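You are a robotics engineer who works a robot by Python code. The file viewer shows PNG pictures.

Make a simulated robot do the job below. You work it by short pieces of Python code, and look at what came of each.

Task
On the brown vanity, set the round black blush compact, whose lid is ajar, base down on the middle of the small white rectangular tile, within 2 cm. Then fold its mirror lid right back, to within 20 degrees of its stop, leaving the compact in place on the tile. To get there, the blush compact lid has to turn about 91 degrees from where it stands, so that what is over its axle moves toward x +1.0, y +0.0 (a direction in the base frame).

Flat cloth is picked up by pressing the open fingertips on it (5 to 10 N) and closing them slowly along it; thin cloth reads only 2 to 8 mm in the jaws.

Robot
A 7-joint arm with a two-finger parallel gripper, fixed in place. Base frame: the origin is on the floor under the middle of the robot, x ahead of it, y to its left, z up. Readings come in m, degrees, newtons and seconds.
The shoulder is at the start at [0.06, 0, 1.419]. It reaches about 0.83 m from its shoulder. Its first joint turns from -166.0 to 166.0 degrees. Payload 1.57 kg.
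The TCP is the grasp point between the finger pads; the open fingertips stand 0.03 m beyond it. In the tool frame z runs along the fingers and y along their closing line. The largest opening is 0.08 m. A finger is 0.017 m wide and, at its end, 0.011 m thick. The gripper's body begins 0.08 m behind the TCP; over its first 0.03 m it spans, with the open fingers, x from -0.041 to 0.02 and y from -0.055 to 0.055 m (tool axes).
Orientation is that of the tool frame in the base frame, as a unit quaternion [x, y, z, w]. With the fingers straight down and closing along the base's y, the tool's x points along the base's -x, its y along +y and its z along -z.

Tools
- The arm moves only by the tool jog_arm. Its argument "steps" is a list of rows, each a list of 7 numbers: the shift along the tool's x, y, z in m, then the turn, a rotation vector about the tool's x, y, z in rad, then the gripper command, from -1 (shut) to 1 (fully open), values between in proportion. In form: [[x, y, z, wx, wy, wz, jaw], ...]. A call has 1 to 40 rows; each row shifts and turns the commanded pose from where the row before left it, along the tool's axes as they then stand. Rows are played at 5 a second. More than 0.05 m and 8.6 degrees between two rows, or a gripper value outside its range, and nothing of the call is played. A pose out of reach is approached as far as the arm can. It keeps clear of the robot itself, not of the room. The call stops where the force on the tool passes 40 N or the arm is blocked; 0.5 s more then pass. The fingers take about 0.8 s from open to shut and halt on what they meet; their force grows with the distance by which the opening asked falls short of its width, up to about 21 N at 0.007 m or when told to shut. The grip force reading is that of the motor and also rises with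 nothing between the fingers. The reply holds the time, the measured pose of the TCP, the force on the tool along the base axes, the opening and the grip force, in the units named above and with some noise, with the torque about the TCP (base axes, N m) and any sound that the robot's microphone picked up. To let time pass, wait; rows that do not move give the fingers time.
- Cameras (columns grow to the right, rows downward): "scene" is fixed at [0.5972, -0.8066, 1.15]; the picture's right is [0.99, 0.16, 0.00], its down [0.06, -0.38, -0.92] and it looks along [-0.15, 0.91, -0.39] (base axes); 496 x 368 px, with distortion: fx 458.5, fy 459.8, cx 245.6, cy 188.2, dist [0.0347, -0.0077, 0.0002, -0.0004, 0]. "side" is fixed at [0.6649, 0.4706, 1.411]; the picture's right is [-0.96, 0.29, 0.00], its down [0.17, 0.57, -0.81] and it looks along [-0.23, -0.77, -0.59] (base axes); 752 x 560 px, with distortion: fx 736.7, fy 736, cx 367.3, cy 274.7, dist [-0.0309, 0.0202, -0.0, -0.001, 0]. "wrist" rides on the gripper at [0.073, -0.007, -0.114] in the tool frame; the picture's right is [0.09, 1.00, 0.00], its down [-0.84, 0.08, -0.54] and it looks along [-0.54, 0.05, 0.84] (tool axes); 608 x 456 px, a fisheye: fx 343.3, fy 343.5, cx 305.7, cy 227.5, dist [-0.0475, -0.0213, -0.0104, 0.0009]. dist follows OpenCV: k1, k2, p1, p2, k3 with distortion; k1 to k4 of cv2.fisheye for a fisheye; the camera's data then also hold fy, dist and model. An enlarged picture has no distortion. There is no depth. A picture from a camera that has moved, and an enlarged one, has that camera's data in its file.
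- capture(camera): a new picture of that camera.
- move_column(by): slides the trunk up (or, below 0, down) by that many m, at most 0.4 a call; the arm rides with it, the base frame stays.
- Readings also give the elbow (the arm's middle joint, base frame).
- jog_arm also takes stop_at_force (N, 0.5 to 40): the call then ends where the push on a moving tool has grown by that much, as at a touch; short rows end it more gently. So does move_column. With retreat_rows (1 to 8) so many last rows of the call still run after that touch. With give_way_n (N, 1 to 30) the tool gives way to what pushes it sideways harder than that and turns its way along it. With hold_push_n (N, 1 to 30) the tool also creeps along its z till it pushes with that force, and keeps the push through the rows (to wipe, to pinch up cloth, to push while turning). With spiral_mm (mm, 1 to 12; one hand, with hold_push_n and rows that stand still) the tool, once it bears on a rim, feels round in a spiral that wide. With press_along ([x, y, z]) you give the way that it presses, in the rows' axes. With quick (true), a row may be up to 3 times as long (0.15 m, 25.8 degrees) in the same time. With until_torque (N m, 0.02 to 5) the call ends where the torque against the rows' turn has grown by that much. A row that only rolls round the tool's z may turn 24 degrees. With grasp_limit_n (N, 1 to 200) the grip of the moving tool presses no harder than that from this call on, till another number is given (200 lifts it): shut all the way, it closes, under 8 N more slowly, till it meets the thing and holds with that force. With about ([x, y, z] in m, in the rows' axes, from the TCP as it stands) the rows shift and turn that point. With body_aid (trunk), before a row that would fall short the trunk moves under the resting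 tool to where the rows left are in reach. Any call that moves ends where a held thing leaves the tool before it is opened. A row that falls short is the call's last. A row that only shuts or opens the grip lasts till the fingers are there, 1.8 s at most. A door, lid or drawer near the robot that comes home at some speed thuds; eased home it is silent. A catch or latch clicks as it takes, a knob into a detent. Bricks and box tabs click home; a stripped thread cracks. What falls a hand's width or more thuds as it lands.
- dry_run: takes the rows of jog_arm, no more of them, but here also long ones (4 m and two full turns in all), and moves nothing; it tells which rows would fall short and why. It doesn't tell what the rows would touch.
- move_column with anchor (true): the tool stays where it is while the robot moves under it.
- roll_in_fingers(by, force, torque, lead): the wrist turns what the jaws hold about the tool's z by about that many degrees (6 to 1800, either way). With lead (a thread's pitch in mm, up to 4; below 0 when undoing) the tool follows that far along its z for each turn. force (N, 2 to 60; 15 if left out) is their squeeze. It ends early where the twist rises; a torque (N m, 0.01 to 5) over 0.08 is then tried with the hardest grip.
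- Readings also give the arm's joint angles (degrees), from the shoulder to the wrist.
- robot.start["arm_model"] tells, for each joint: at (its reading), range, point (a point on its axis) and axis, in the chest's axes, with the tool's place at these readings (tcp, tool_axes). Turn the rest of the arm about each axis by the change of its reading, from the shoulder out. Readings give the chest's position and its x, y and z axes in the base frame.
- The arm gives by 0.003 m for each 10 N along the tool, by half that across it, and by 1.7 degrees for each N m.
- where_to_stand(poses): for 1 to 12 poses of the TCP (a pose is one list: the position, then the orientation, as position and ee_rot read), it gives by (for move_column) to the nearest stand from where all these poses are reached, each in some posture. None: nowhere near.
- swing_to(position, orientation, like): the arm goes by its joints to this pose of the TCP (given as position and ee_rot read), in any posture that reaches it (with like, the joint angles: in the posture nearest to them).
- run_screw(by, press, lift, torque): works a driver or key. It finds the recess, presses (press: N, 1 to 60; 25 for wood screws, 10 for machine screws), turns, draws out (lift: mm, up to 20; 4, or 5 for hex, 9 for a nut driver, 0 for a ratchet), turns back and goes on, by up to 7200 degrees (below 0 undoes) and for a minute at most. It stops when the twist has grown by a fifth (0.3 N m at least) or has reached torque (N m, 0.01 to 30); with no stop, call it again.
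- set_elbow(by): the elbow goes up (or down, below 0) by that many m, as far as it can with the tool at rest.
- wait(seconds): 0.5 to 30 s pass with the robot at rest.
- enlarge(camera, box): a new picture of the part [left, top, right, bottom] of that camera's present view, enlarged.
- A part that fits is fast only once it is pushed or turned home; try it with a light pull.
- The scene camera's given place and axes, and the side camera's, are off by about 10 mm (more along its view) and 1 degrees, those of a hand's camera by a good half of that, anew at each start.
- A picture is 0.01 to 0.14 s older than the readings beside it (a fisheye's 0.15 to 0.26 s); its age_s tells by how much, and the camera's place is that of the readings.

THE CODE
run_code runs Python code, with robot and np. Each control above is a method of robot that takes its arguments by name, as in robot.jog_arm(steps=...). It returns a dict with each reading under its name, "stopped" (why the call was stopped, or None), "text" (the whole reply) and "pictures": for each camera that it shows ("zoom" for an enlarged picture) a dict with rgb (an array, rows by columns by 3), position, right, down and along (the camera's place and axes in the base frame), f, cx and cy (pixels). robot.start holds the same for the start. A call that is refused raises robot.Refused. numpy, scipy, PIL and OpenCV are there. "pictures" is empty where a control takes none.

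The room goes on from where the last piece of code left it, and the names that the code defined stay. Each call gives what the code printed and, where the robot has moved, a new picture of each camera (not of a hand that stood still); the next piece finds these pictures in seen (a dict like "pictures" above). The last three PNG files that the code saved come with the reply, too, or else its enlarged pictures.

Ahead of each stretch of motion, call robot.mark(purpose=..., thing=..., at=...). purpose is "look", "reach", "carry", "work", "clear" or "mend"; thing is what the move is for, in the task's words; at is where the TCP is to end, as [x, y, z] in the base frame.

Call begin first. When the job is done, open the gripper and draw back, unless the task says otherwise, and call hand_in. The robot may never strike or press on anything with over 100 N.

Request:
begin()

```text
The code runs in /workdir/runs/start0.
time_s: 0.0
position: [0.3869, 0.1861, 1.0008]
ee_rot: [-0.001, 1.0, 0.0, -0.001]
wrist_force: [0.3, 0.1, -0.1]
wrist_torque: [-0.03, 0.01, 0.02]
opening: 0.08
grip_force: 0.1
joint angles: [-19.2, 11.8, -12.1, 102.5, 2.7, -114.0, 32.1]
elbow: [0.142, 0.0322, 1.1305]
trunk travel left (down, up): [-0.794, 0.196]
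chest position: [0.0004, 0.0008, 1.4195]
chest axes: [[1.0, 0.0, 0.0], [0.0, 1.0, 0.0], [0.0, 0.0, 1.0]]
at 0 s; pictures: scene, wrist, side
```

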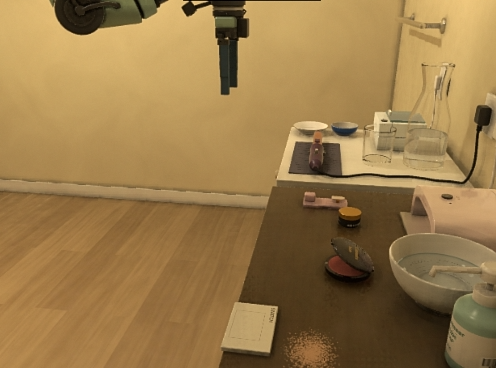

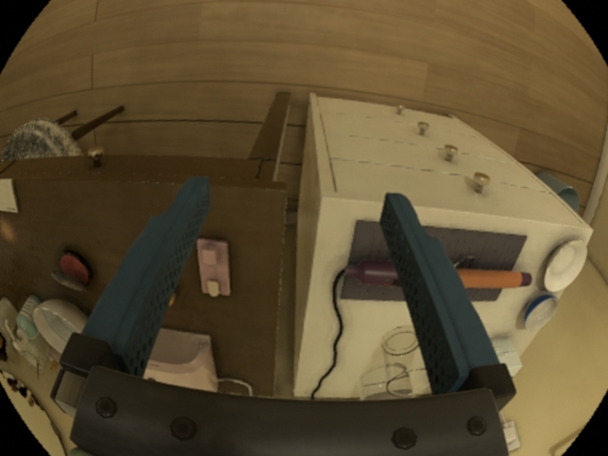

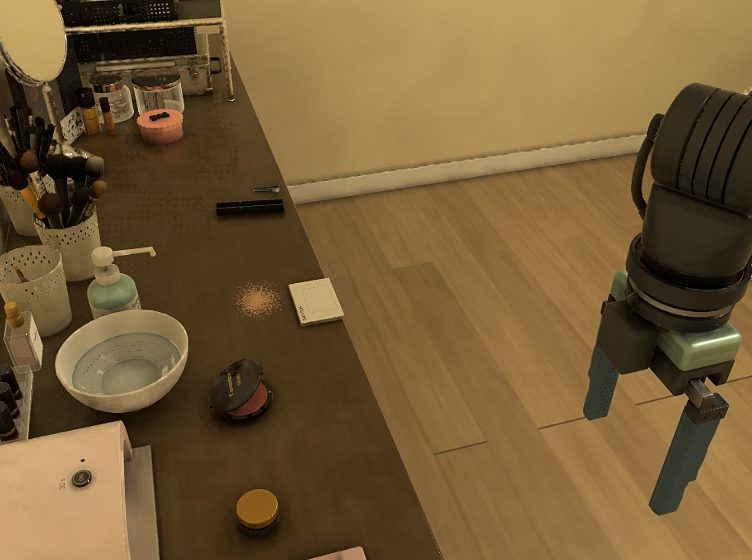

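```python
print(robot.start.keys())
for k,v in robot.start['pictures'].items():
    print(k,{a:b for a,b in v.items() if a!='rgb'})
print(robot.start['arm_model'])
from PIL import Image
Z={}
Z['sc_c']=robot.enlarge(camera='scene',box=[305,220,395,295])['pictures']['zoom']
Z['sd_c']=robot.enlarge(camera='side',box=[180,340,305,435])['pictures']['zoom']
Z['sd_t']=robot.enlarge(camera='side',box=[255,255,380,350])['pictures']['zoom']
for k,v in Z.items():
    print(k,v['rgb'].shape,{a:b for a,b in v.items() if a!='rgb'})
    Image.fromarray(v['rgb']).save(k+'.png')
```

```text
dict_keys(['stopped', 'text', 'time_s', 'position', 'ee_rot', 'wrist_force', 'wrist_torque', 'opening', 'grip_force', 'joint angles', 'elbow', 'trunk travel left (down, up)', 'chest position', 'chest axes', 'pictures', 'arm_model'])
scene {'position': array([ 0.5972, -0.8066,  1.15  ]), 'right': array([0.987 , 0.1606, 0.    ]), 'down': array([ 0.0625, -0.3839, -0.9213]), 'along': array([-0.148 ,  0.9093, -0.3889]), 'f': 458.5, 'cx': 245.6, 'cy': 188.2, 'fy': 459.8, 'dist': array([ 0.0347, -0.0077,  0.0002, -0.0004,  0.    ]), 'model': 'radial', 'age_s': 0.128}
wrist {'position': array([0.3156, 0.1792, 1.1147]), 'right': array([-0.0929,  0.9956, -0.0012]), 'down': array([0.8365, 0.0787, 0.5424]), 'along': array([ 0.5401,  0.0494, -0.8402]), 'f': 343.3, 'cx': 305.7, 'cy': 227.5, 'fy': 343.5, 'dist': array([-0.0475, -0.0213, -0.0104,  0.0009]), 'model': 'fisheye', 'age_s': 0.172}
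side {'position': array([0.6649, 0.4706, 1.411 ]), 'right': array([-0.957,  0.29 ,  0.   ]), 'down': array([ 0.1718,  0.5669, -0.8057]), 'along': array([-0.2336, -0.771 , -0.5924]), 'f': 736.7, 'cx': 367.3, 'cy': 274.7, 'fy': 736.0, 'dist': array([-0.0309,  0.0202, -0.    , -0.001 ,  0.    ]), 'model': 'radial', 'age_s': 0.105}
{'at': [-19.18, 11.77, -12.05, 102.47, 2.67, -113.97, 32.06], 'range': [[-164.0, 164.0], [-66.0, 124.0], [-147.0, 147.0], [2.0, 147.0], [-164.0, 164.0], [-115.0, 115.0], [-172.0, 172.0]], 'point': [[0.06, 0.0, 0.09], [0.06, 0.0, 0.0], [0.0773, 0.006, -0.0881], [0.1431, 0.0356, -0.2877], [0.2285, 0.0875, -0.2763], [0.3865, 0.1865, -0.1934], [0.3865, 0.1865, -0.2634]], 'axis': [[0.0, 0.0, -1.0], [0.3285, -0.9445, 0.0], [0.1926, 0.067, -0.979], [0.5144, -0.8565, 0.0426], [0.7743, 0.4852, 0.4062], [0.531, -0.8474, 0.0], [0.0, -0.0001, -1.0]], 'slides': [False, False, False, False, False, False, False], 'tcp': [0.3865, 0.1864, -0.4184], 'tool_axes': [[-1.0, -0.0001, 0.0], [-0.0001, 1.0, -0.0001], [0.0, -0.0001, -1.0]]}
sc_c (369, 496, 3) {'position': array([ 0.5972, -0.8066,  1.15  ]), 'right': array([0.987 , 0.1606, 0.    ]), 'down': array([ 0.0625, -0.3839, -0.9213]), 'along': array([-0.148 ,  0.9093, -0.3889]), 'f': 2266.3, 'cx': -266.5, 'cy': -156.3, 'age_s': 0.128}
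sd_c (561, 752, 3) {'position': array([0.6649, 0.4706, 1.411 ]), 'right': array([-0.957,  0.29 ,  0.   ]), 'down': array([ 0.1718,  0.5669, -0.8057]), 'along': array([-0.2336, -0.771 , -0.5924]), 'f': 4323.0, 'cx': 1109.4, 'cy': -383.6, 'age_s': 0.105}
sd_t (561, 752, 3) {'position': array([0.6649, 0.4706, 1.411 ]), 'right': array([-0.957,  0.29 ,  0.   ]), 'down': array([ 0.1718,  0.5669, -0.8057]), 'along': array([-0.2336, -0.771 , -0.5924]), 'f': 4341.9, 'cx': 669.5, 'cy': 116.4, 'age_s': 0.105}
at 0 s; pictures: sc_c.png, sd_c.png, sd_t.png
```

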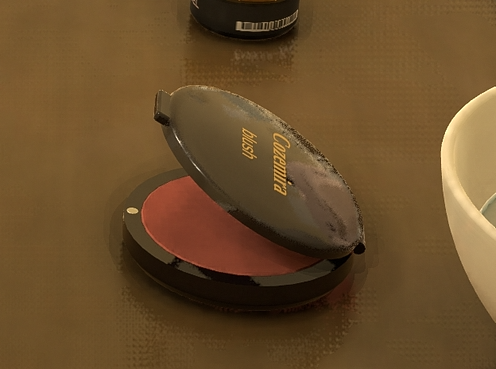

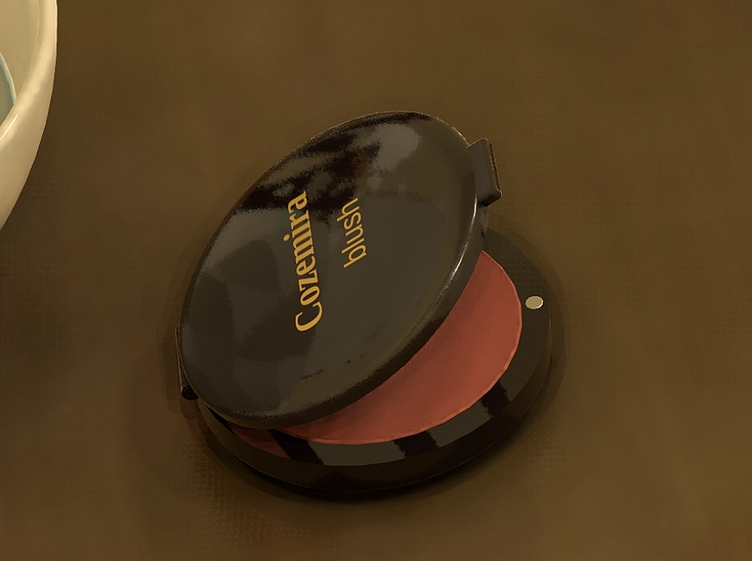

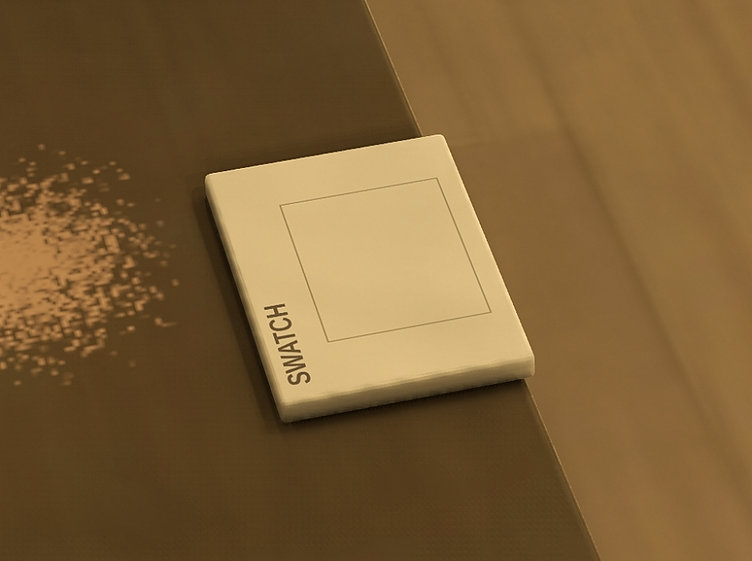

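```python
Z['sc_t']=robot.enlarge(camera='scene',box=[205,290,305,365])['pictures']['zoom']
Z['w_c']=robot.enlarge(camera='wrist',box=[0,160,160,310])['pictures']['zoom']
for k in ['sc_t','w_c']:
    v=Z[k];print(k,v['rgb'].shape,{a:b for a,b in v.items() if a!='rgb'})
    Image.fromarray(v['rgb']).resize((v['rgb'].shape[1]*2,v['rgb'].shape[0]*2),Image.LANCZOS).save(k+'.png')
v=Z['sc_c'];Image.fromarray(v['rgb']).resize((v['rgb'].shape[1]*2,v['rgb'].shape[0]*2),Image.LANCZOS).save('sc_c2.png')
```

```text
sc_t (369, 496, 3) {'position': array([ 0.5972, -0.8066,  1.15  ]), 'right': array([0.987 , 0.1606, 0.    ]), 'down': array([ 0.0625, -0.3839, -0.9213]), 'along': array([-0.148 ,  0.9093, -0.3889]), 'f': 2279.1, 'cx': 201.3, 'cy': -503.3, 'age_s': 0.128}
w_c (608, 608, 3) {'position': array([0.3156, 0.1792, 1.1147]), 'right': array([-0.0929,  0.9956, -0.0012]), 'down': array([0.8365, 0.0787, 0.5424]), 'along': array([ 0.5401,  0.0494, -0.8402]), 'f': 579.1, 'cx': 872.2, 'cy': 280.4, 'age_s': 0.172}
at 0 s; pictures: sc_t.png, w_c.png, sc_c2.png
```

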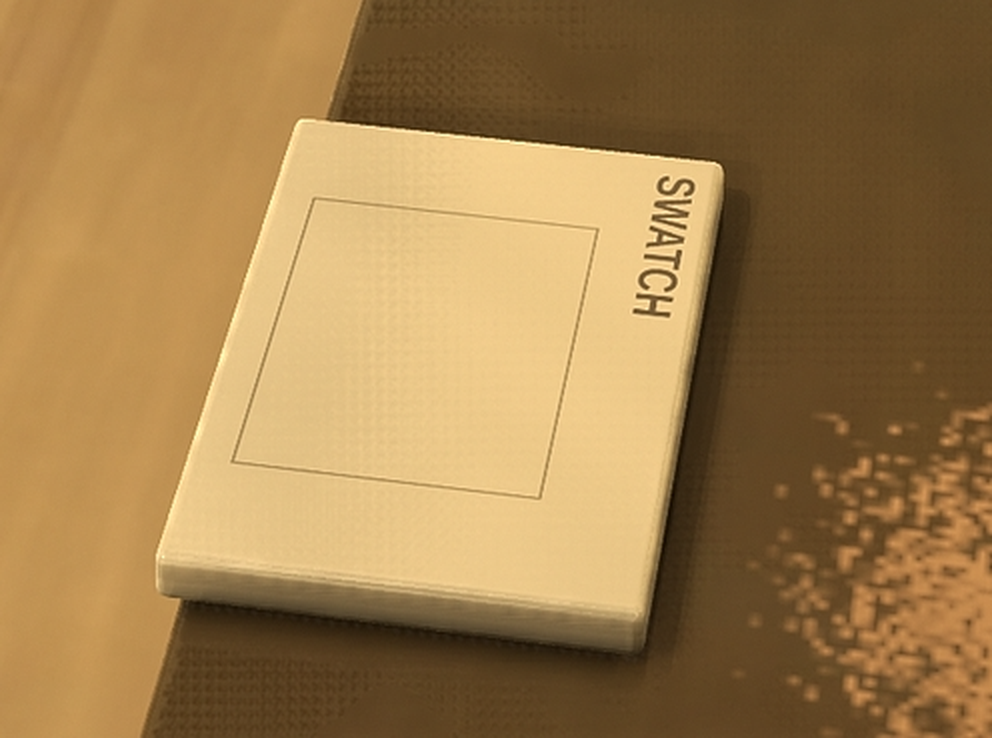

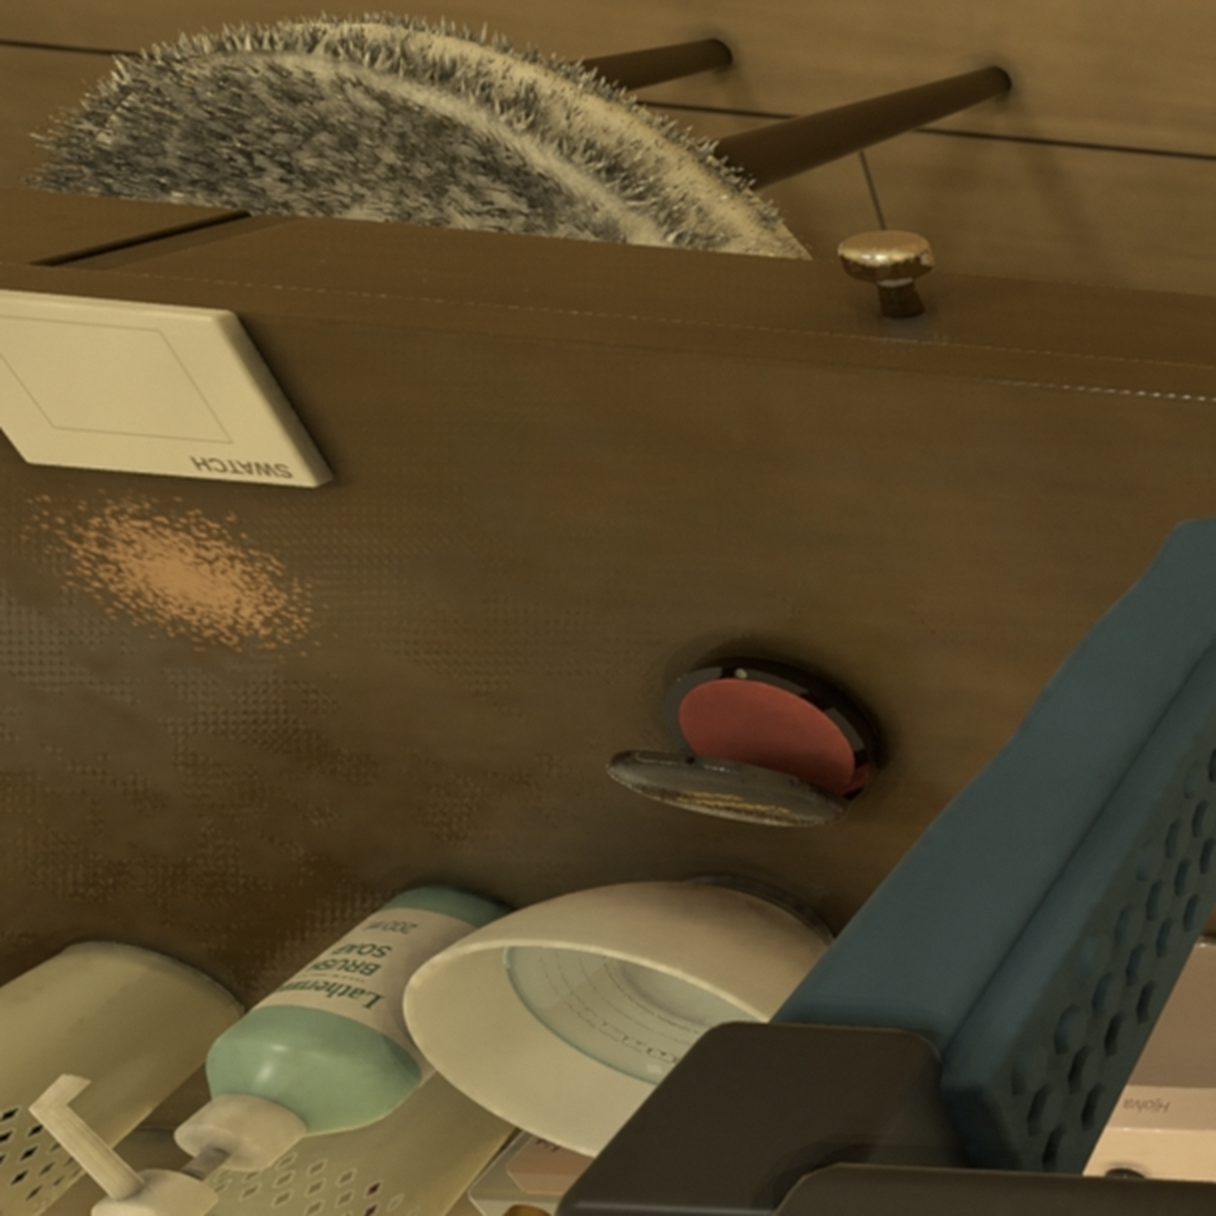

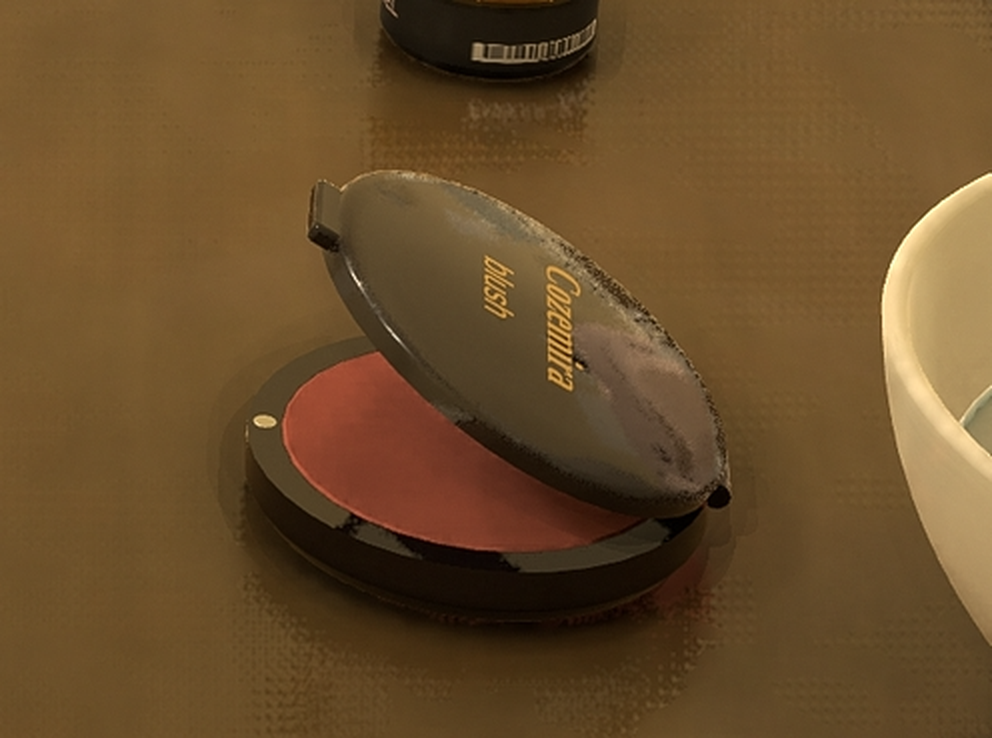

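```python
import cv2
from scipy.spatial.transform import Rotation as Rot
from scipy.optimize import least_squares
def ray(c,u,v):
    fy=c.get('fy',c['f'])
    if 'dist' in c and c.get('model')=='fisheye':
        K=np.array([[c['f'],0,c['cx']],[0,fy,c['cy']],[0,0,1.]])
        x,y=cv2.fisheye.undistortPoints(np.array([[[u,v]]],float),K,np.array(c['dist'],float)).ravel()
    elif 'dist' in c:
        K=np.array([[c['f'],0,c['cx']],[0,fy,c['cy']],[0,0,1.]])
        x,y=cv2.undistortPoints(np.array([[[u,v]]],float),K,np.array(c['dist'],float)).ravel()
    else:
        x=(u-c['cx'])/c['f'];y=(v-c['cy'])/fy
    d=np.array(c['along'])+x*np.array(c['right'])+y*np.array(c['down'])
    return np.array(c['position'],float),d/np.linalg.norm(d)
def proj(c,P):
    P=np.atleast_2d(P)-np.array(c['position'])
    Q=np.stack([P@np.array(c['right']),P@np.array(c['down']),P@np.array(c['along'])],1)
    fy=c.get('fy',c['f'])
    K=np.array([[c['f'],0,c['cx']],[0,fy,c['cy']],[0,0,1.]])
    if 'dist' in c and c.get('model')=='fisheye':
        return cv2.fisheye.projectPoints(Q[None],np.zeros(3),np.zeros(3),K,np.array(c['dist'],float))[0].reshape(-1,2)
    if 'dist' in c:
        return cv2.projectPoints(Q,np.zeros(3),np.zeros(3),K,np.array(c['dist'],float))[0].reshape(-1,2)
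    return np.stack([c['cx']+c['f']*Q[:,0]/Q[:,2],c['cy']+fy*Q[:,1]/Q[:,2]],1)
def tri(rs):
    A=np.zeros((3,3));b=np.zeros(3)
    for o,d in rs:
        M=np.eye(3)-np.outer(d,d);A+=M;b+=M@o
    p=np.linalg.solve(A,b)
    return p,[round(np.linalg.norm((np.eye(3)-np.outer(d,d))@(p-o))*1000,1) for o,d in rs]
def onz(r,z):
    o,d=r;return o+d*(z-o[2])/d[2]
np.set_printoptions(precision=4,suppress=True)
h=lambda u,v:((u+.5)/2-.5,(v+.5)/2-.5)
obs={
'sq00':[('sc_t',*h(233,462)),('sd_t',437,178)],
'sq01':[('sc_t',*h(314,198)),('sd_t',491,312),('w_c',*h(159,329))],
'sq11':[('sc_t',*h(598,229)),('sd_t',329,342),('w_c',*h(232,442))],
'sq10':[('sc_t',*h(541,498)),('sd_t',280,205),('w_c',*h(54,427))],
't00':[('sc_t',*h(157,553)),('sd_t',443,134)],
't01':[('sc_t',*h(299,119)),('sd_t',535,358),('w_c',*h(232,310))],
't11':[('sc_t',*h(723,163)),('sd_t',280,405),('w_c',*h(317,487))],
't10':[('sc_t',*h(644,614)),('sd_t',205,175),('w_c',*h(27,463))],
'mag':[('sc_c',*h(265,421)),('sd_c',534,302),('w_c',*h(741,674))],
'tabA':[('sc_c',*h(319,181)),('sd_c',497,193)],
'tabB':[('sc_c',*h(314,226)),('sd_c',485,139)],
}
for k,o in obs.items():
    rs=[ray(Z[c],u,v) for c,u,v in o]
    print(k,*tri(rs[:2]),'|',*tri(rs))
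S0=robot.start['pictures']
Z['sc_g']=robot.enlarge(camera='scene',box=[170,0,290,100])['pictures']['zoom']
Z['sd_g']=robot.enlarge(camera='side',box=[560,340,752,530])['pictures']['zoom']
for k in ['sc_g','sd_g']:
    v=Z[k];print(k,v['rgb'].shape,{a:b for a,b in v.items() if a!='rgb'})
    Image.fromarray(v['rgb']).save(k+'.png')
```

```text
sq00 [ 0.488  -0.3608  0.7623] [np.float64(15.7), np.float64(15.7)] | [ 0.488  -0.3608  0.7623] [np.float64(15.7), np.float64(15.7)]
sq01 [ 0.4886 -0.307   0.7618] [np.float64(15.6), np.float64(15.6)] | [ 0.4921 -0.3069  0.765 ] [np.float64(13.5), np.float64(18.4), np.float64(7.0)]
sq11 [ 0.5276 -0.3087  0.7619] [np.float64(15.4), np.float64(15.4)] | [ 0.5313 -0.308   0.7653] [np.float64(13.1), np.float64(18.6), np.float64(7.6)]
sq10 [ 0.5271 -0.3627  0.7627] [np.float64(15.4), np.float64(15.4)] | [ 0.5307 -0.3621  0.7661] [np.float64(13.1), np.float64(18.5), np.float64(7.4)]
t00 [ 0.482  -0.3779  0.7622] [np.float64(15.6), np.float64(15.6)] | [ 0.482  -0.3779  0.7622] [np.float64(15.6), np.float64(15.6)]
t01 [ 0.483  -0.2885  0.7607] [np.float64(15.8), np.float64(15.8)] | [ 0.4861 -0.2871  0.7624] [np.float64(13.6), np.float64(18.3), np.float64(5.9)]
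t11 [ 0.5431 -0.2913  0.761 ] [np.float64(15.1), np.float64(15.1)] | [ 0.5468 -0.2903  0.7646] [np.float64(12.6), np.float64(18.3), np.float64(8.0)]
t10 [ 0.542  -0.3808  0.7626] [np.float64(15.3), np.float64(15.3)] | [ 0.5456 -0.3802  0.7662] [np.float64(12.9), np.float64(18.5), np.float64(7.6)]
mag [ 0.6085 -0.1763  0.764 ] [np.float64(14.5), np.float64(14.5)] | [ 0.6126 -0.1729  0.7682] [np.float64(12.2), np.float64(18.3), np.float64(9.5)]
tabA [ 0.6142 -0.169   0.8036] [np.float64(14.4), np.float64(14.4)] | [ 0.6142 -0.169   0.8036] [np.float64(14.4), np.float64(14.4)]
tabB [ 0.6135 -0.1846  0.8042] [np.float64(14.2), np.float64(14.2)] | [ 0.6135 -0.1846  0.8042] [np.float64(14.2), np.float64(14.2)]
sc_g (369, 496, 3) {'position': array([ 0.5972, -0.8066,  1.15  ]), 'right': array([0.987 , 0.1606, 0.    ]), 'down': array([ 0.0625, -0.3839, -0.9213]), 'along': array([-0.148 ,  0.9093, -0.3889]), 'f': 1711.2, 'cx': 306.0, 'cy': 696.1, 'age_s': 0.128}
sd_g (561, 752, 3) {'position': array([0.6649, 0.4706, 1.411 ]), 'right': array([-0.957,  0.29 ,  0.   ]), 'down': array([ 0.1718,  0.5669, -0.8057]), 'along': array([-0.2336, -0.771 , -0.5924]), 'f': 2143.8, 'cx': -388.6, 'cy': -190.7, 'age_s': 0.105}
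at 0 s; pictures: sc_g.png, sd_g.png
```

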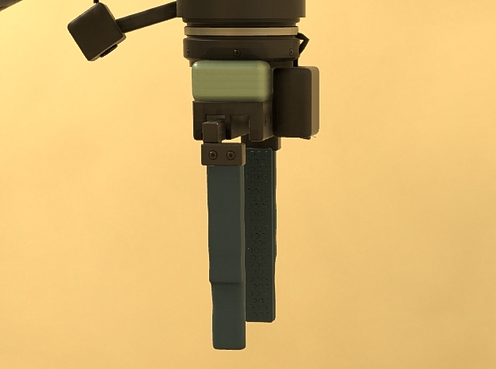

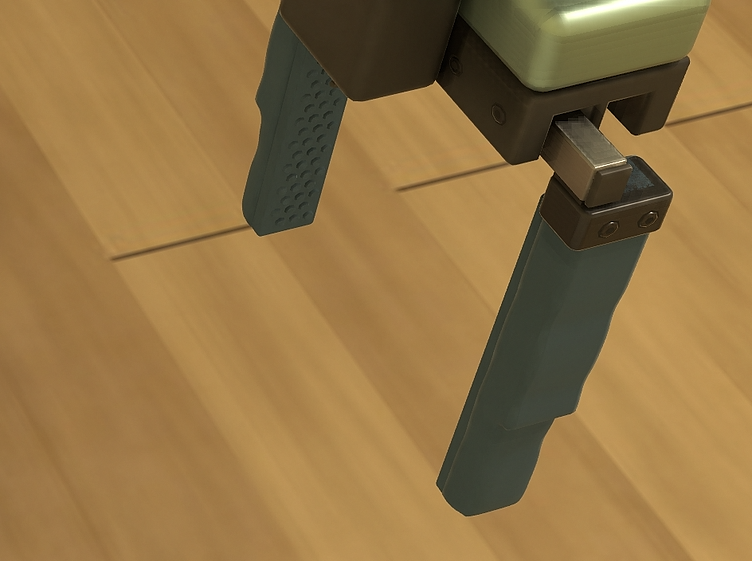

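```python
def zoom(name,cam,box,save=True,scale=1):
    v=robot.enlarge(camera=cam,box=box)['pictures']['zoom'];Z[name]=v
    if save:
        im=Image.fromarray(v['rgb'])
        if scale!=1: im=im.resize((int(im.width*scale),int(im.height*scale)),Image.LANCZOS)
        im.save(name+'.png')
    return v
zoom('w_f','wrist',[160,150,440,330],scale=2)
zoom('sc_o','scene',[290,170,470,240],scale=2)
zoom('sd_o','side',[40,420,380,560],scale=2)
for k in ['w_f','sc_o','sd_o']:
    v=Z[k];print(k,v['rgb'].shape,{a:b for a,b in v.items() if a!='rgb'})
```

```text
w_f (608, 608, 3) {'position': array([0.3156, 0.1792, 1.1147]), 'right': array([-0.0929,  0.9956, -0.0012]), 'down': array([0.8365, 0.0787, 0.5424]), 'along': array([ 0.5401,  0.0494, -0.8402]), 'f': 669.1, 'cx': 318.2, 'cy': 275.0, 'age_s': 0.172}
sc_o (369, 496, 3) {'position': array([ 0.5972, -0.8066,  1.15  ]), 'right': array([0.987 , 0.1606, 0.    ]), 'down': array([ 0.0625, -0.3839, -0.9213]), 'along': array([-0.148 ,  0.9093, -0.3889]), 'f': 1274.6, 'cx': -123.5, 'cy': 137.8, 'age_s': 0.128}
sd_o (561, 752, 3) {'position': array([0.6649, 0.4706, 1.411 ]), 'right': array([-0.957,  0.29 ,  0.   ]), 'down': array([ 0.1718,  0.5669, -0.8057]), 'along': array([-0.2336, -0.771 , -0.5924]), 'f': 1617.9, 'cx': 723.6, 'cy': -81.1, 'age_s': 0.105}
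at 0 s; pictures: w_f.png, sc_o.png, sd_o.png
```

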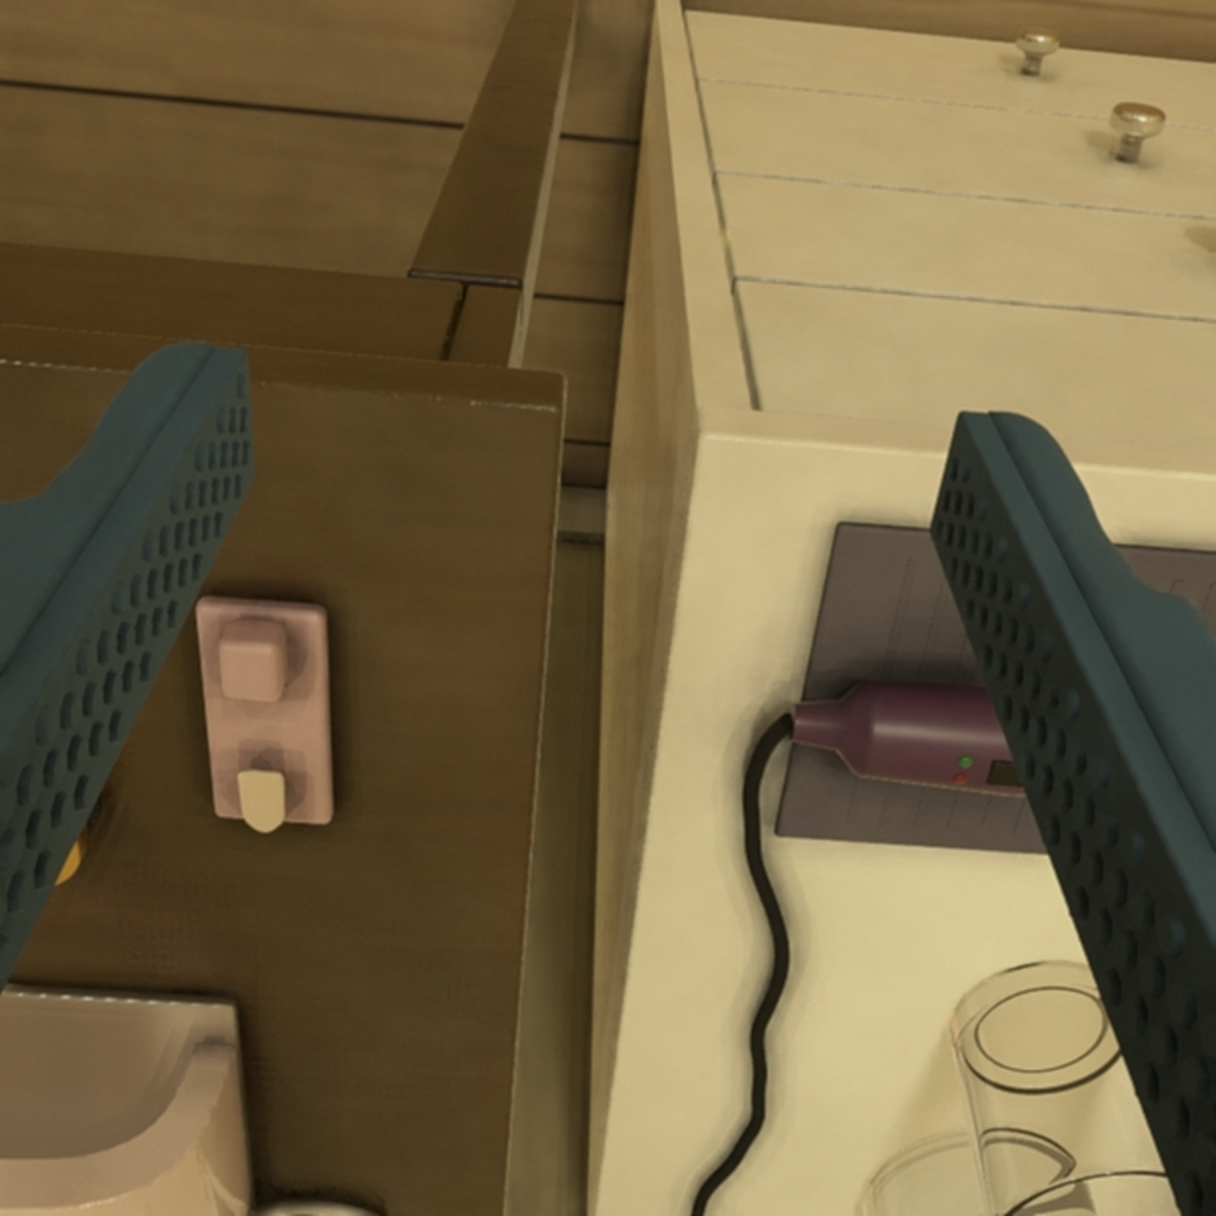

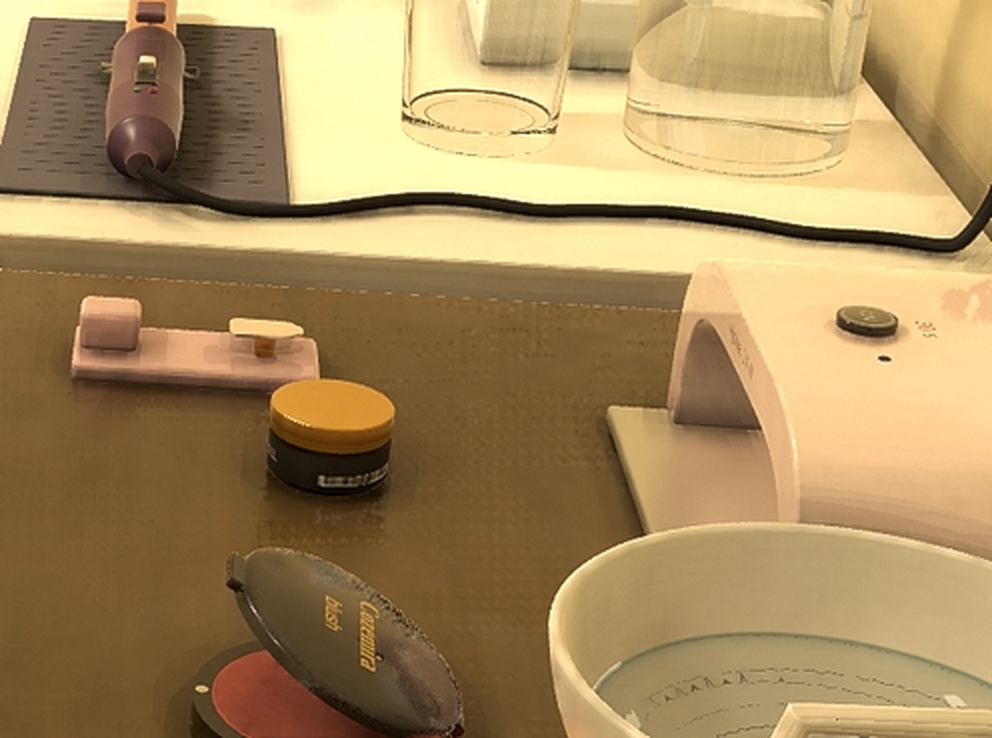

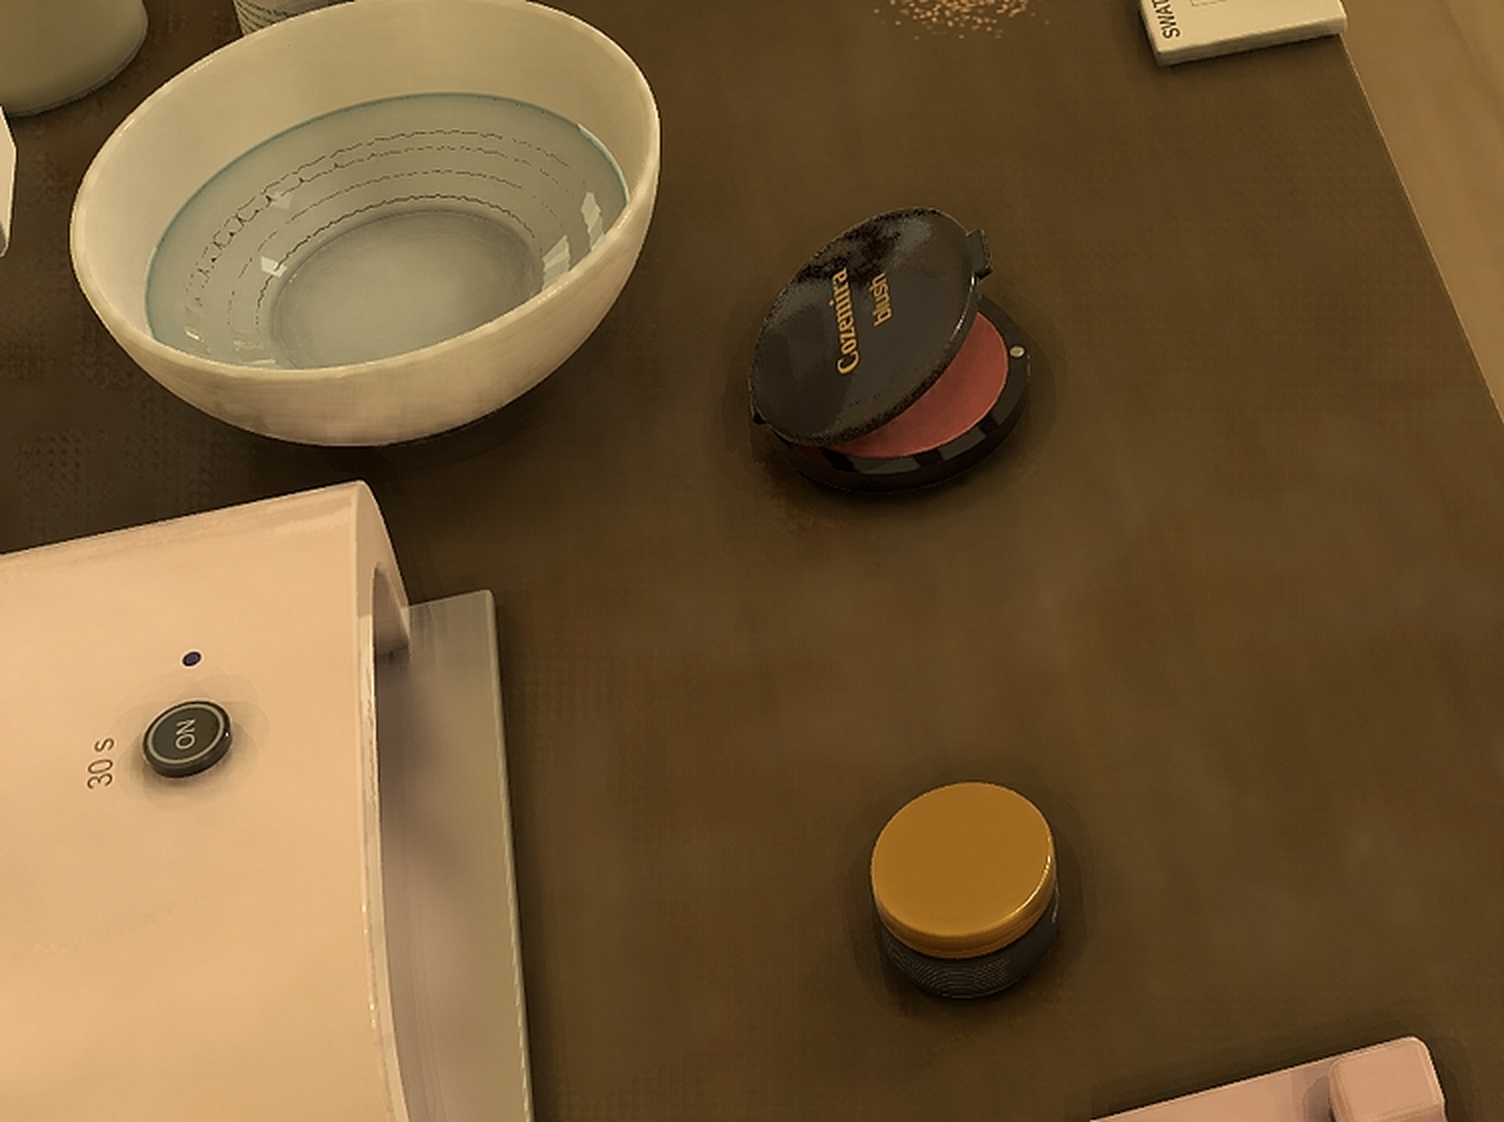

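```python
CAM={'sc':0,'sd':1,'w':2}
def corr(c,p):
    R=np.stack([c['right'],c['down'],c['along']],1)
    U,_,Vt=np.linalg.svd(R);R=U@Vt
    R2=R@Rot.from_rotvec(p[3:]).as_matrix()
    d=dict(c);d['position']=np.array(c['position'])+R@p[:3];d['right'],d['down'],d['along']=R2[:,0],R2[:,1],R2[:,2]
    return d
obs.update({
'led':[('sc_o',*h(885,358)),('sd_o',*h(191,658))],
'btn':[('sc_o',*h(867,316)),('sd_o',*h(186,733))],
'jar':[('sc_o',*h(333,404)),('sd_o',*h(963,859))],
'pink':[('sc_o',*h(72,369)),('sd_o',*h(1420,1037)),('w_f',*h(197,603))],
'red':[('sc_o',*h(153,91)),('w_f',*h(961,779))],
'grn':[('sc_o',*h(138,89)),('w_f',*h(966,762))],
'tray':[('sc_o',*h(608,408)),('w_f',*h(236,1001))],
})
def toolpt(r,p): return np.array(r['position'])+Rot.from_quat(r['ee_rot']).apply(p)
r0=robot.start
known=[ # (pic,u,v,P,sigma m)
('sc_g',212.5,349.5,toolpt(r0,[.0085,-.049,.03]),.0015),
('sc_g',246,349.5,toolpt(r0,[-.0085,-.049,.03]),.0015),
('sc_g',275.5,322.5,toolpt(r0,[-.0085,.04,.03]),.001),
('sd_g',259,237,toolpt(r0,[-.0085,-.04,.03]),.001),
('sd_g',314,224,toolpt(r0,[.0085,-.04,.03]),.001),
('sd_g',436,487,toolpt(r0,[-.0085,.04,.03]),.001),
('w_f',*h(247,349),toolpt(r0,[.0085,-.04,.03]),.0007),
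('w_f',*h(960,411),toolpt(r0,[.0085,.04,.03]),.0007),
('w_f',*h(255,475),toolpt(r0,[-.0085,-.04,.03]),.0007),
('w_f',*h(930,528),toolpt(r0,[-.0085,.04,.03]),.0007),
]
def camidx(n): return CAM[n.split('_')[0]]
def BA(obs,known,extra=None,verbose=True):
    names=list(obs)
    P0=np.array([tri([ray(Z[c],u,v) for c,u,v in obs[n]])[0] for n in names])
    def perp(c,u,v,P):
        o,d=ray(c,u,v);e=(P-o)-d*((P-o)@d);return e,(P-o)@d
    def f(x):
        cp=x[:18].reshape(3,6);P=x[18:].reshape(-1,3);res=[]
        C={}
        def gc(n):
            if n not in C: C[n]=corr(Z[n],cp[camidx(n)])
            return C[n]
        for i in range(3):
            s=1 if i<2 else .6
            res+=list(cp[i,:3]/(s*np.array([.006,.006,.01])))+list(cp[i,3:]/(s*np.radians(.7)))
        for n,p in zip(names,P):
            for c,u,v in obs[n]:
                e,dist=perp(gc(c),u,v,p);res+=list(e/(.0003+dist*(.0004 if camidx(c)<2 else .001)))
        for c,u,v,p,s in known:
            e,_=perp(gc(c),u,v,p);res+=list(e/s)
        D=dict(zip(names,P))
        zs=np.array([D[k][2] for k in ['sq00','sq01','sq10','sq11']]);res+=list((zs-zs.mean())/.0002)
        if extra: res+=extra(D)
        return np.array(res)
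    s=least_squares(f,np.r_[np.zeros(18),P0.ravel()],loss='soft_l1',x_scale=.01)
    cp=s.x[:18].reshape(3,6);D=dict(zip(names,s.x[18:].reshape(-1,3)))
    if verbose:
        print('cost',s.cost);print(np.c_[cp[:,:3]*1000,np.degrees(cp[:,3:])])
        for n in names: print(n,D[n],[round(float(np.linalg.norm(perp(corr(Z[c],cp[camidx(c)]),u,v,D[n])[0])*1000),1) for c,u,v in obs[n]])
        print([round(float(np.linalg.norm(perp(corr(Z[c],cp[camidx(c)]),u,v,p)[0])*1000),1) for c,u,v,p,s_ in known])
        cov=np.linalg.inv(s.jac.T@s.jac);i=18+3*names.index('mag');print('sd mag',np.sqrt(np.diag(cov)[i:i+3]))
    return cp,D
cp,D=BA(obs,known)
```

```text
cost 14.458787069300978
[[-5.6592 -2.9575  8.1316  0.8609 -0.3998 -0.2935]
 [-1.0861  5.0461 -0.037  -0.4043 -0.7763  0.19  ]
 [ 3.6654 -4.1004  5.179   0.5392  0.2498 -0.0307]]
sq00 [ 0.4921 -0.3481  0.7645] [0.1, 0.3]
sq01 [ 0.4923 -0.2941  0.7646] [0.1, 0.1, 0.0]
sq11 [ 0.5312 -0.2943  0.7646] [0.1, 0.1, 0.3]
sq10 [ 0.5311 -0.3484  0.7646] [0.1, 0.1, 0.4]
t00 [ 0.4862 -0.3654  0.7639] [0.0, 0.0]
t01 [ 0.4864 -0.2752  0.7631] [0.1, 0.9, 3.3]
t11 [ 0.5464 -0.2764  0.7643] [0.2, 0.2, 0.4]
t10 [ 0.546  -0.3662  0.7644] [0.1, 0.3, 0.6]
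mag [ 0.6108 -0.1588  0.7697] [0.2, 0.1, 0.4]
tabA [ 0.6161 -0.151   0.8093] [0.2, 0.2]
tabB [ 0.6155 -0.1666  0.8095] [0.0, 0.0]
led [ 0.8077 -0.0502  0.84  ] [0.0, 0.0]
btn [ 0.8074 -0.026   0.8436] [0.1, 0.1]
jar [0.6522 0.0096 0.7849] [0.0, 0.0]
pink [0.5621 0.0699 0.7646] [0.5, 0.0, 0.6]
red [0.5834 0.3096 0.7974] [0.2, 0.2]
grn [0.5765 0.3095 0.7977] [0.0, 0.0]
tray [0.7524 0.0697 0.7635] [0.5, 0.8]
[1.2, 0.9, 1.0, 0.5, 0.5, 1.2, 0.4, 0.5, 0.6, 0.6]
sd mag [0.003  0.0038 0.0028]
at 0 s; pictures: none, as the robot has not moved
```

```python
def big(name,cam,box,scale=2,g=.55):
    v=zoom(name,cam,box,save=False)
    a=(255*(v['rgb']/255.)**g).astype(np.uint8)
    Image.fromarray(a).resize((a.shape[1]*scale,a.shape[0]*scale),Image.BICUBIC).save(name+'.png')
    return v
big('sc_c3','scene',[318,230,382,290],scale=3)
big('sd_c3','side',[200,352,280,430],scale=2)
for k in ['sc_c3','sd_c3']:
    v=Z[k];print(k,v['rgb'].shape,{a:b for a,b in v.items() if a in('f','cx','cy')})
```

```text
sc_c3 (369, 496, 3) {'f': 2834.4, 'cx': -395.6, 'cy': -257.1}
sd_c3 (561, 752, 3) {'f': 5265.4, 'cx': 1287.1, 'cy': -553.2}
at 0 s; pictures: sc_c3.png, sd_c3.png
```

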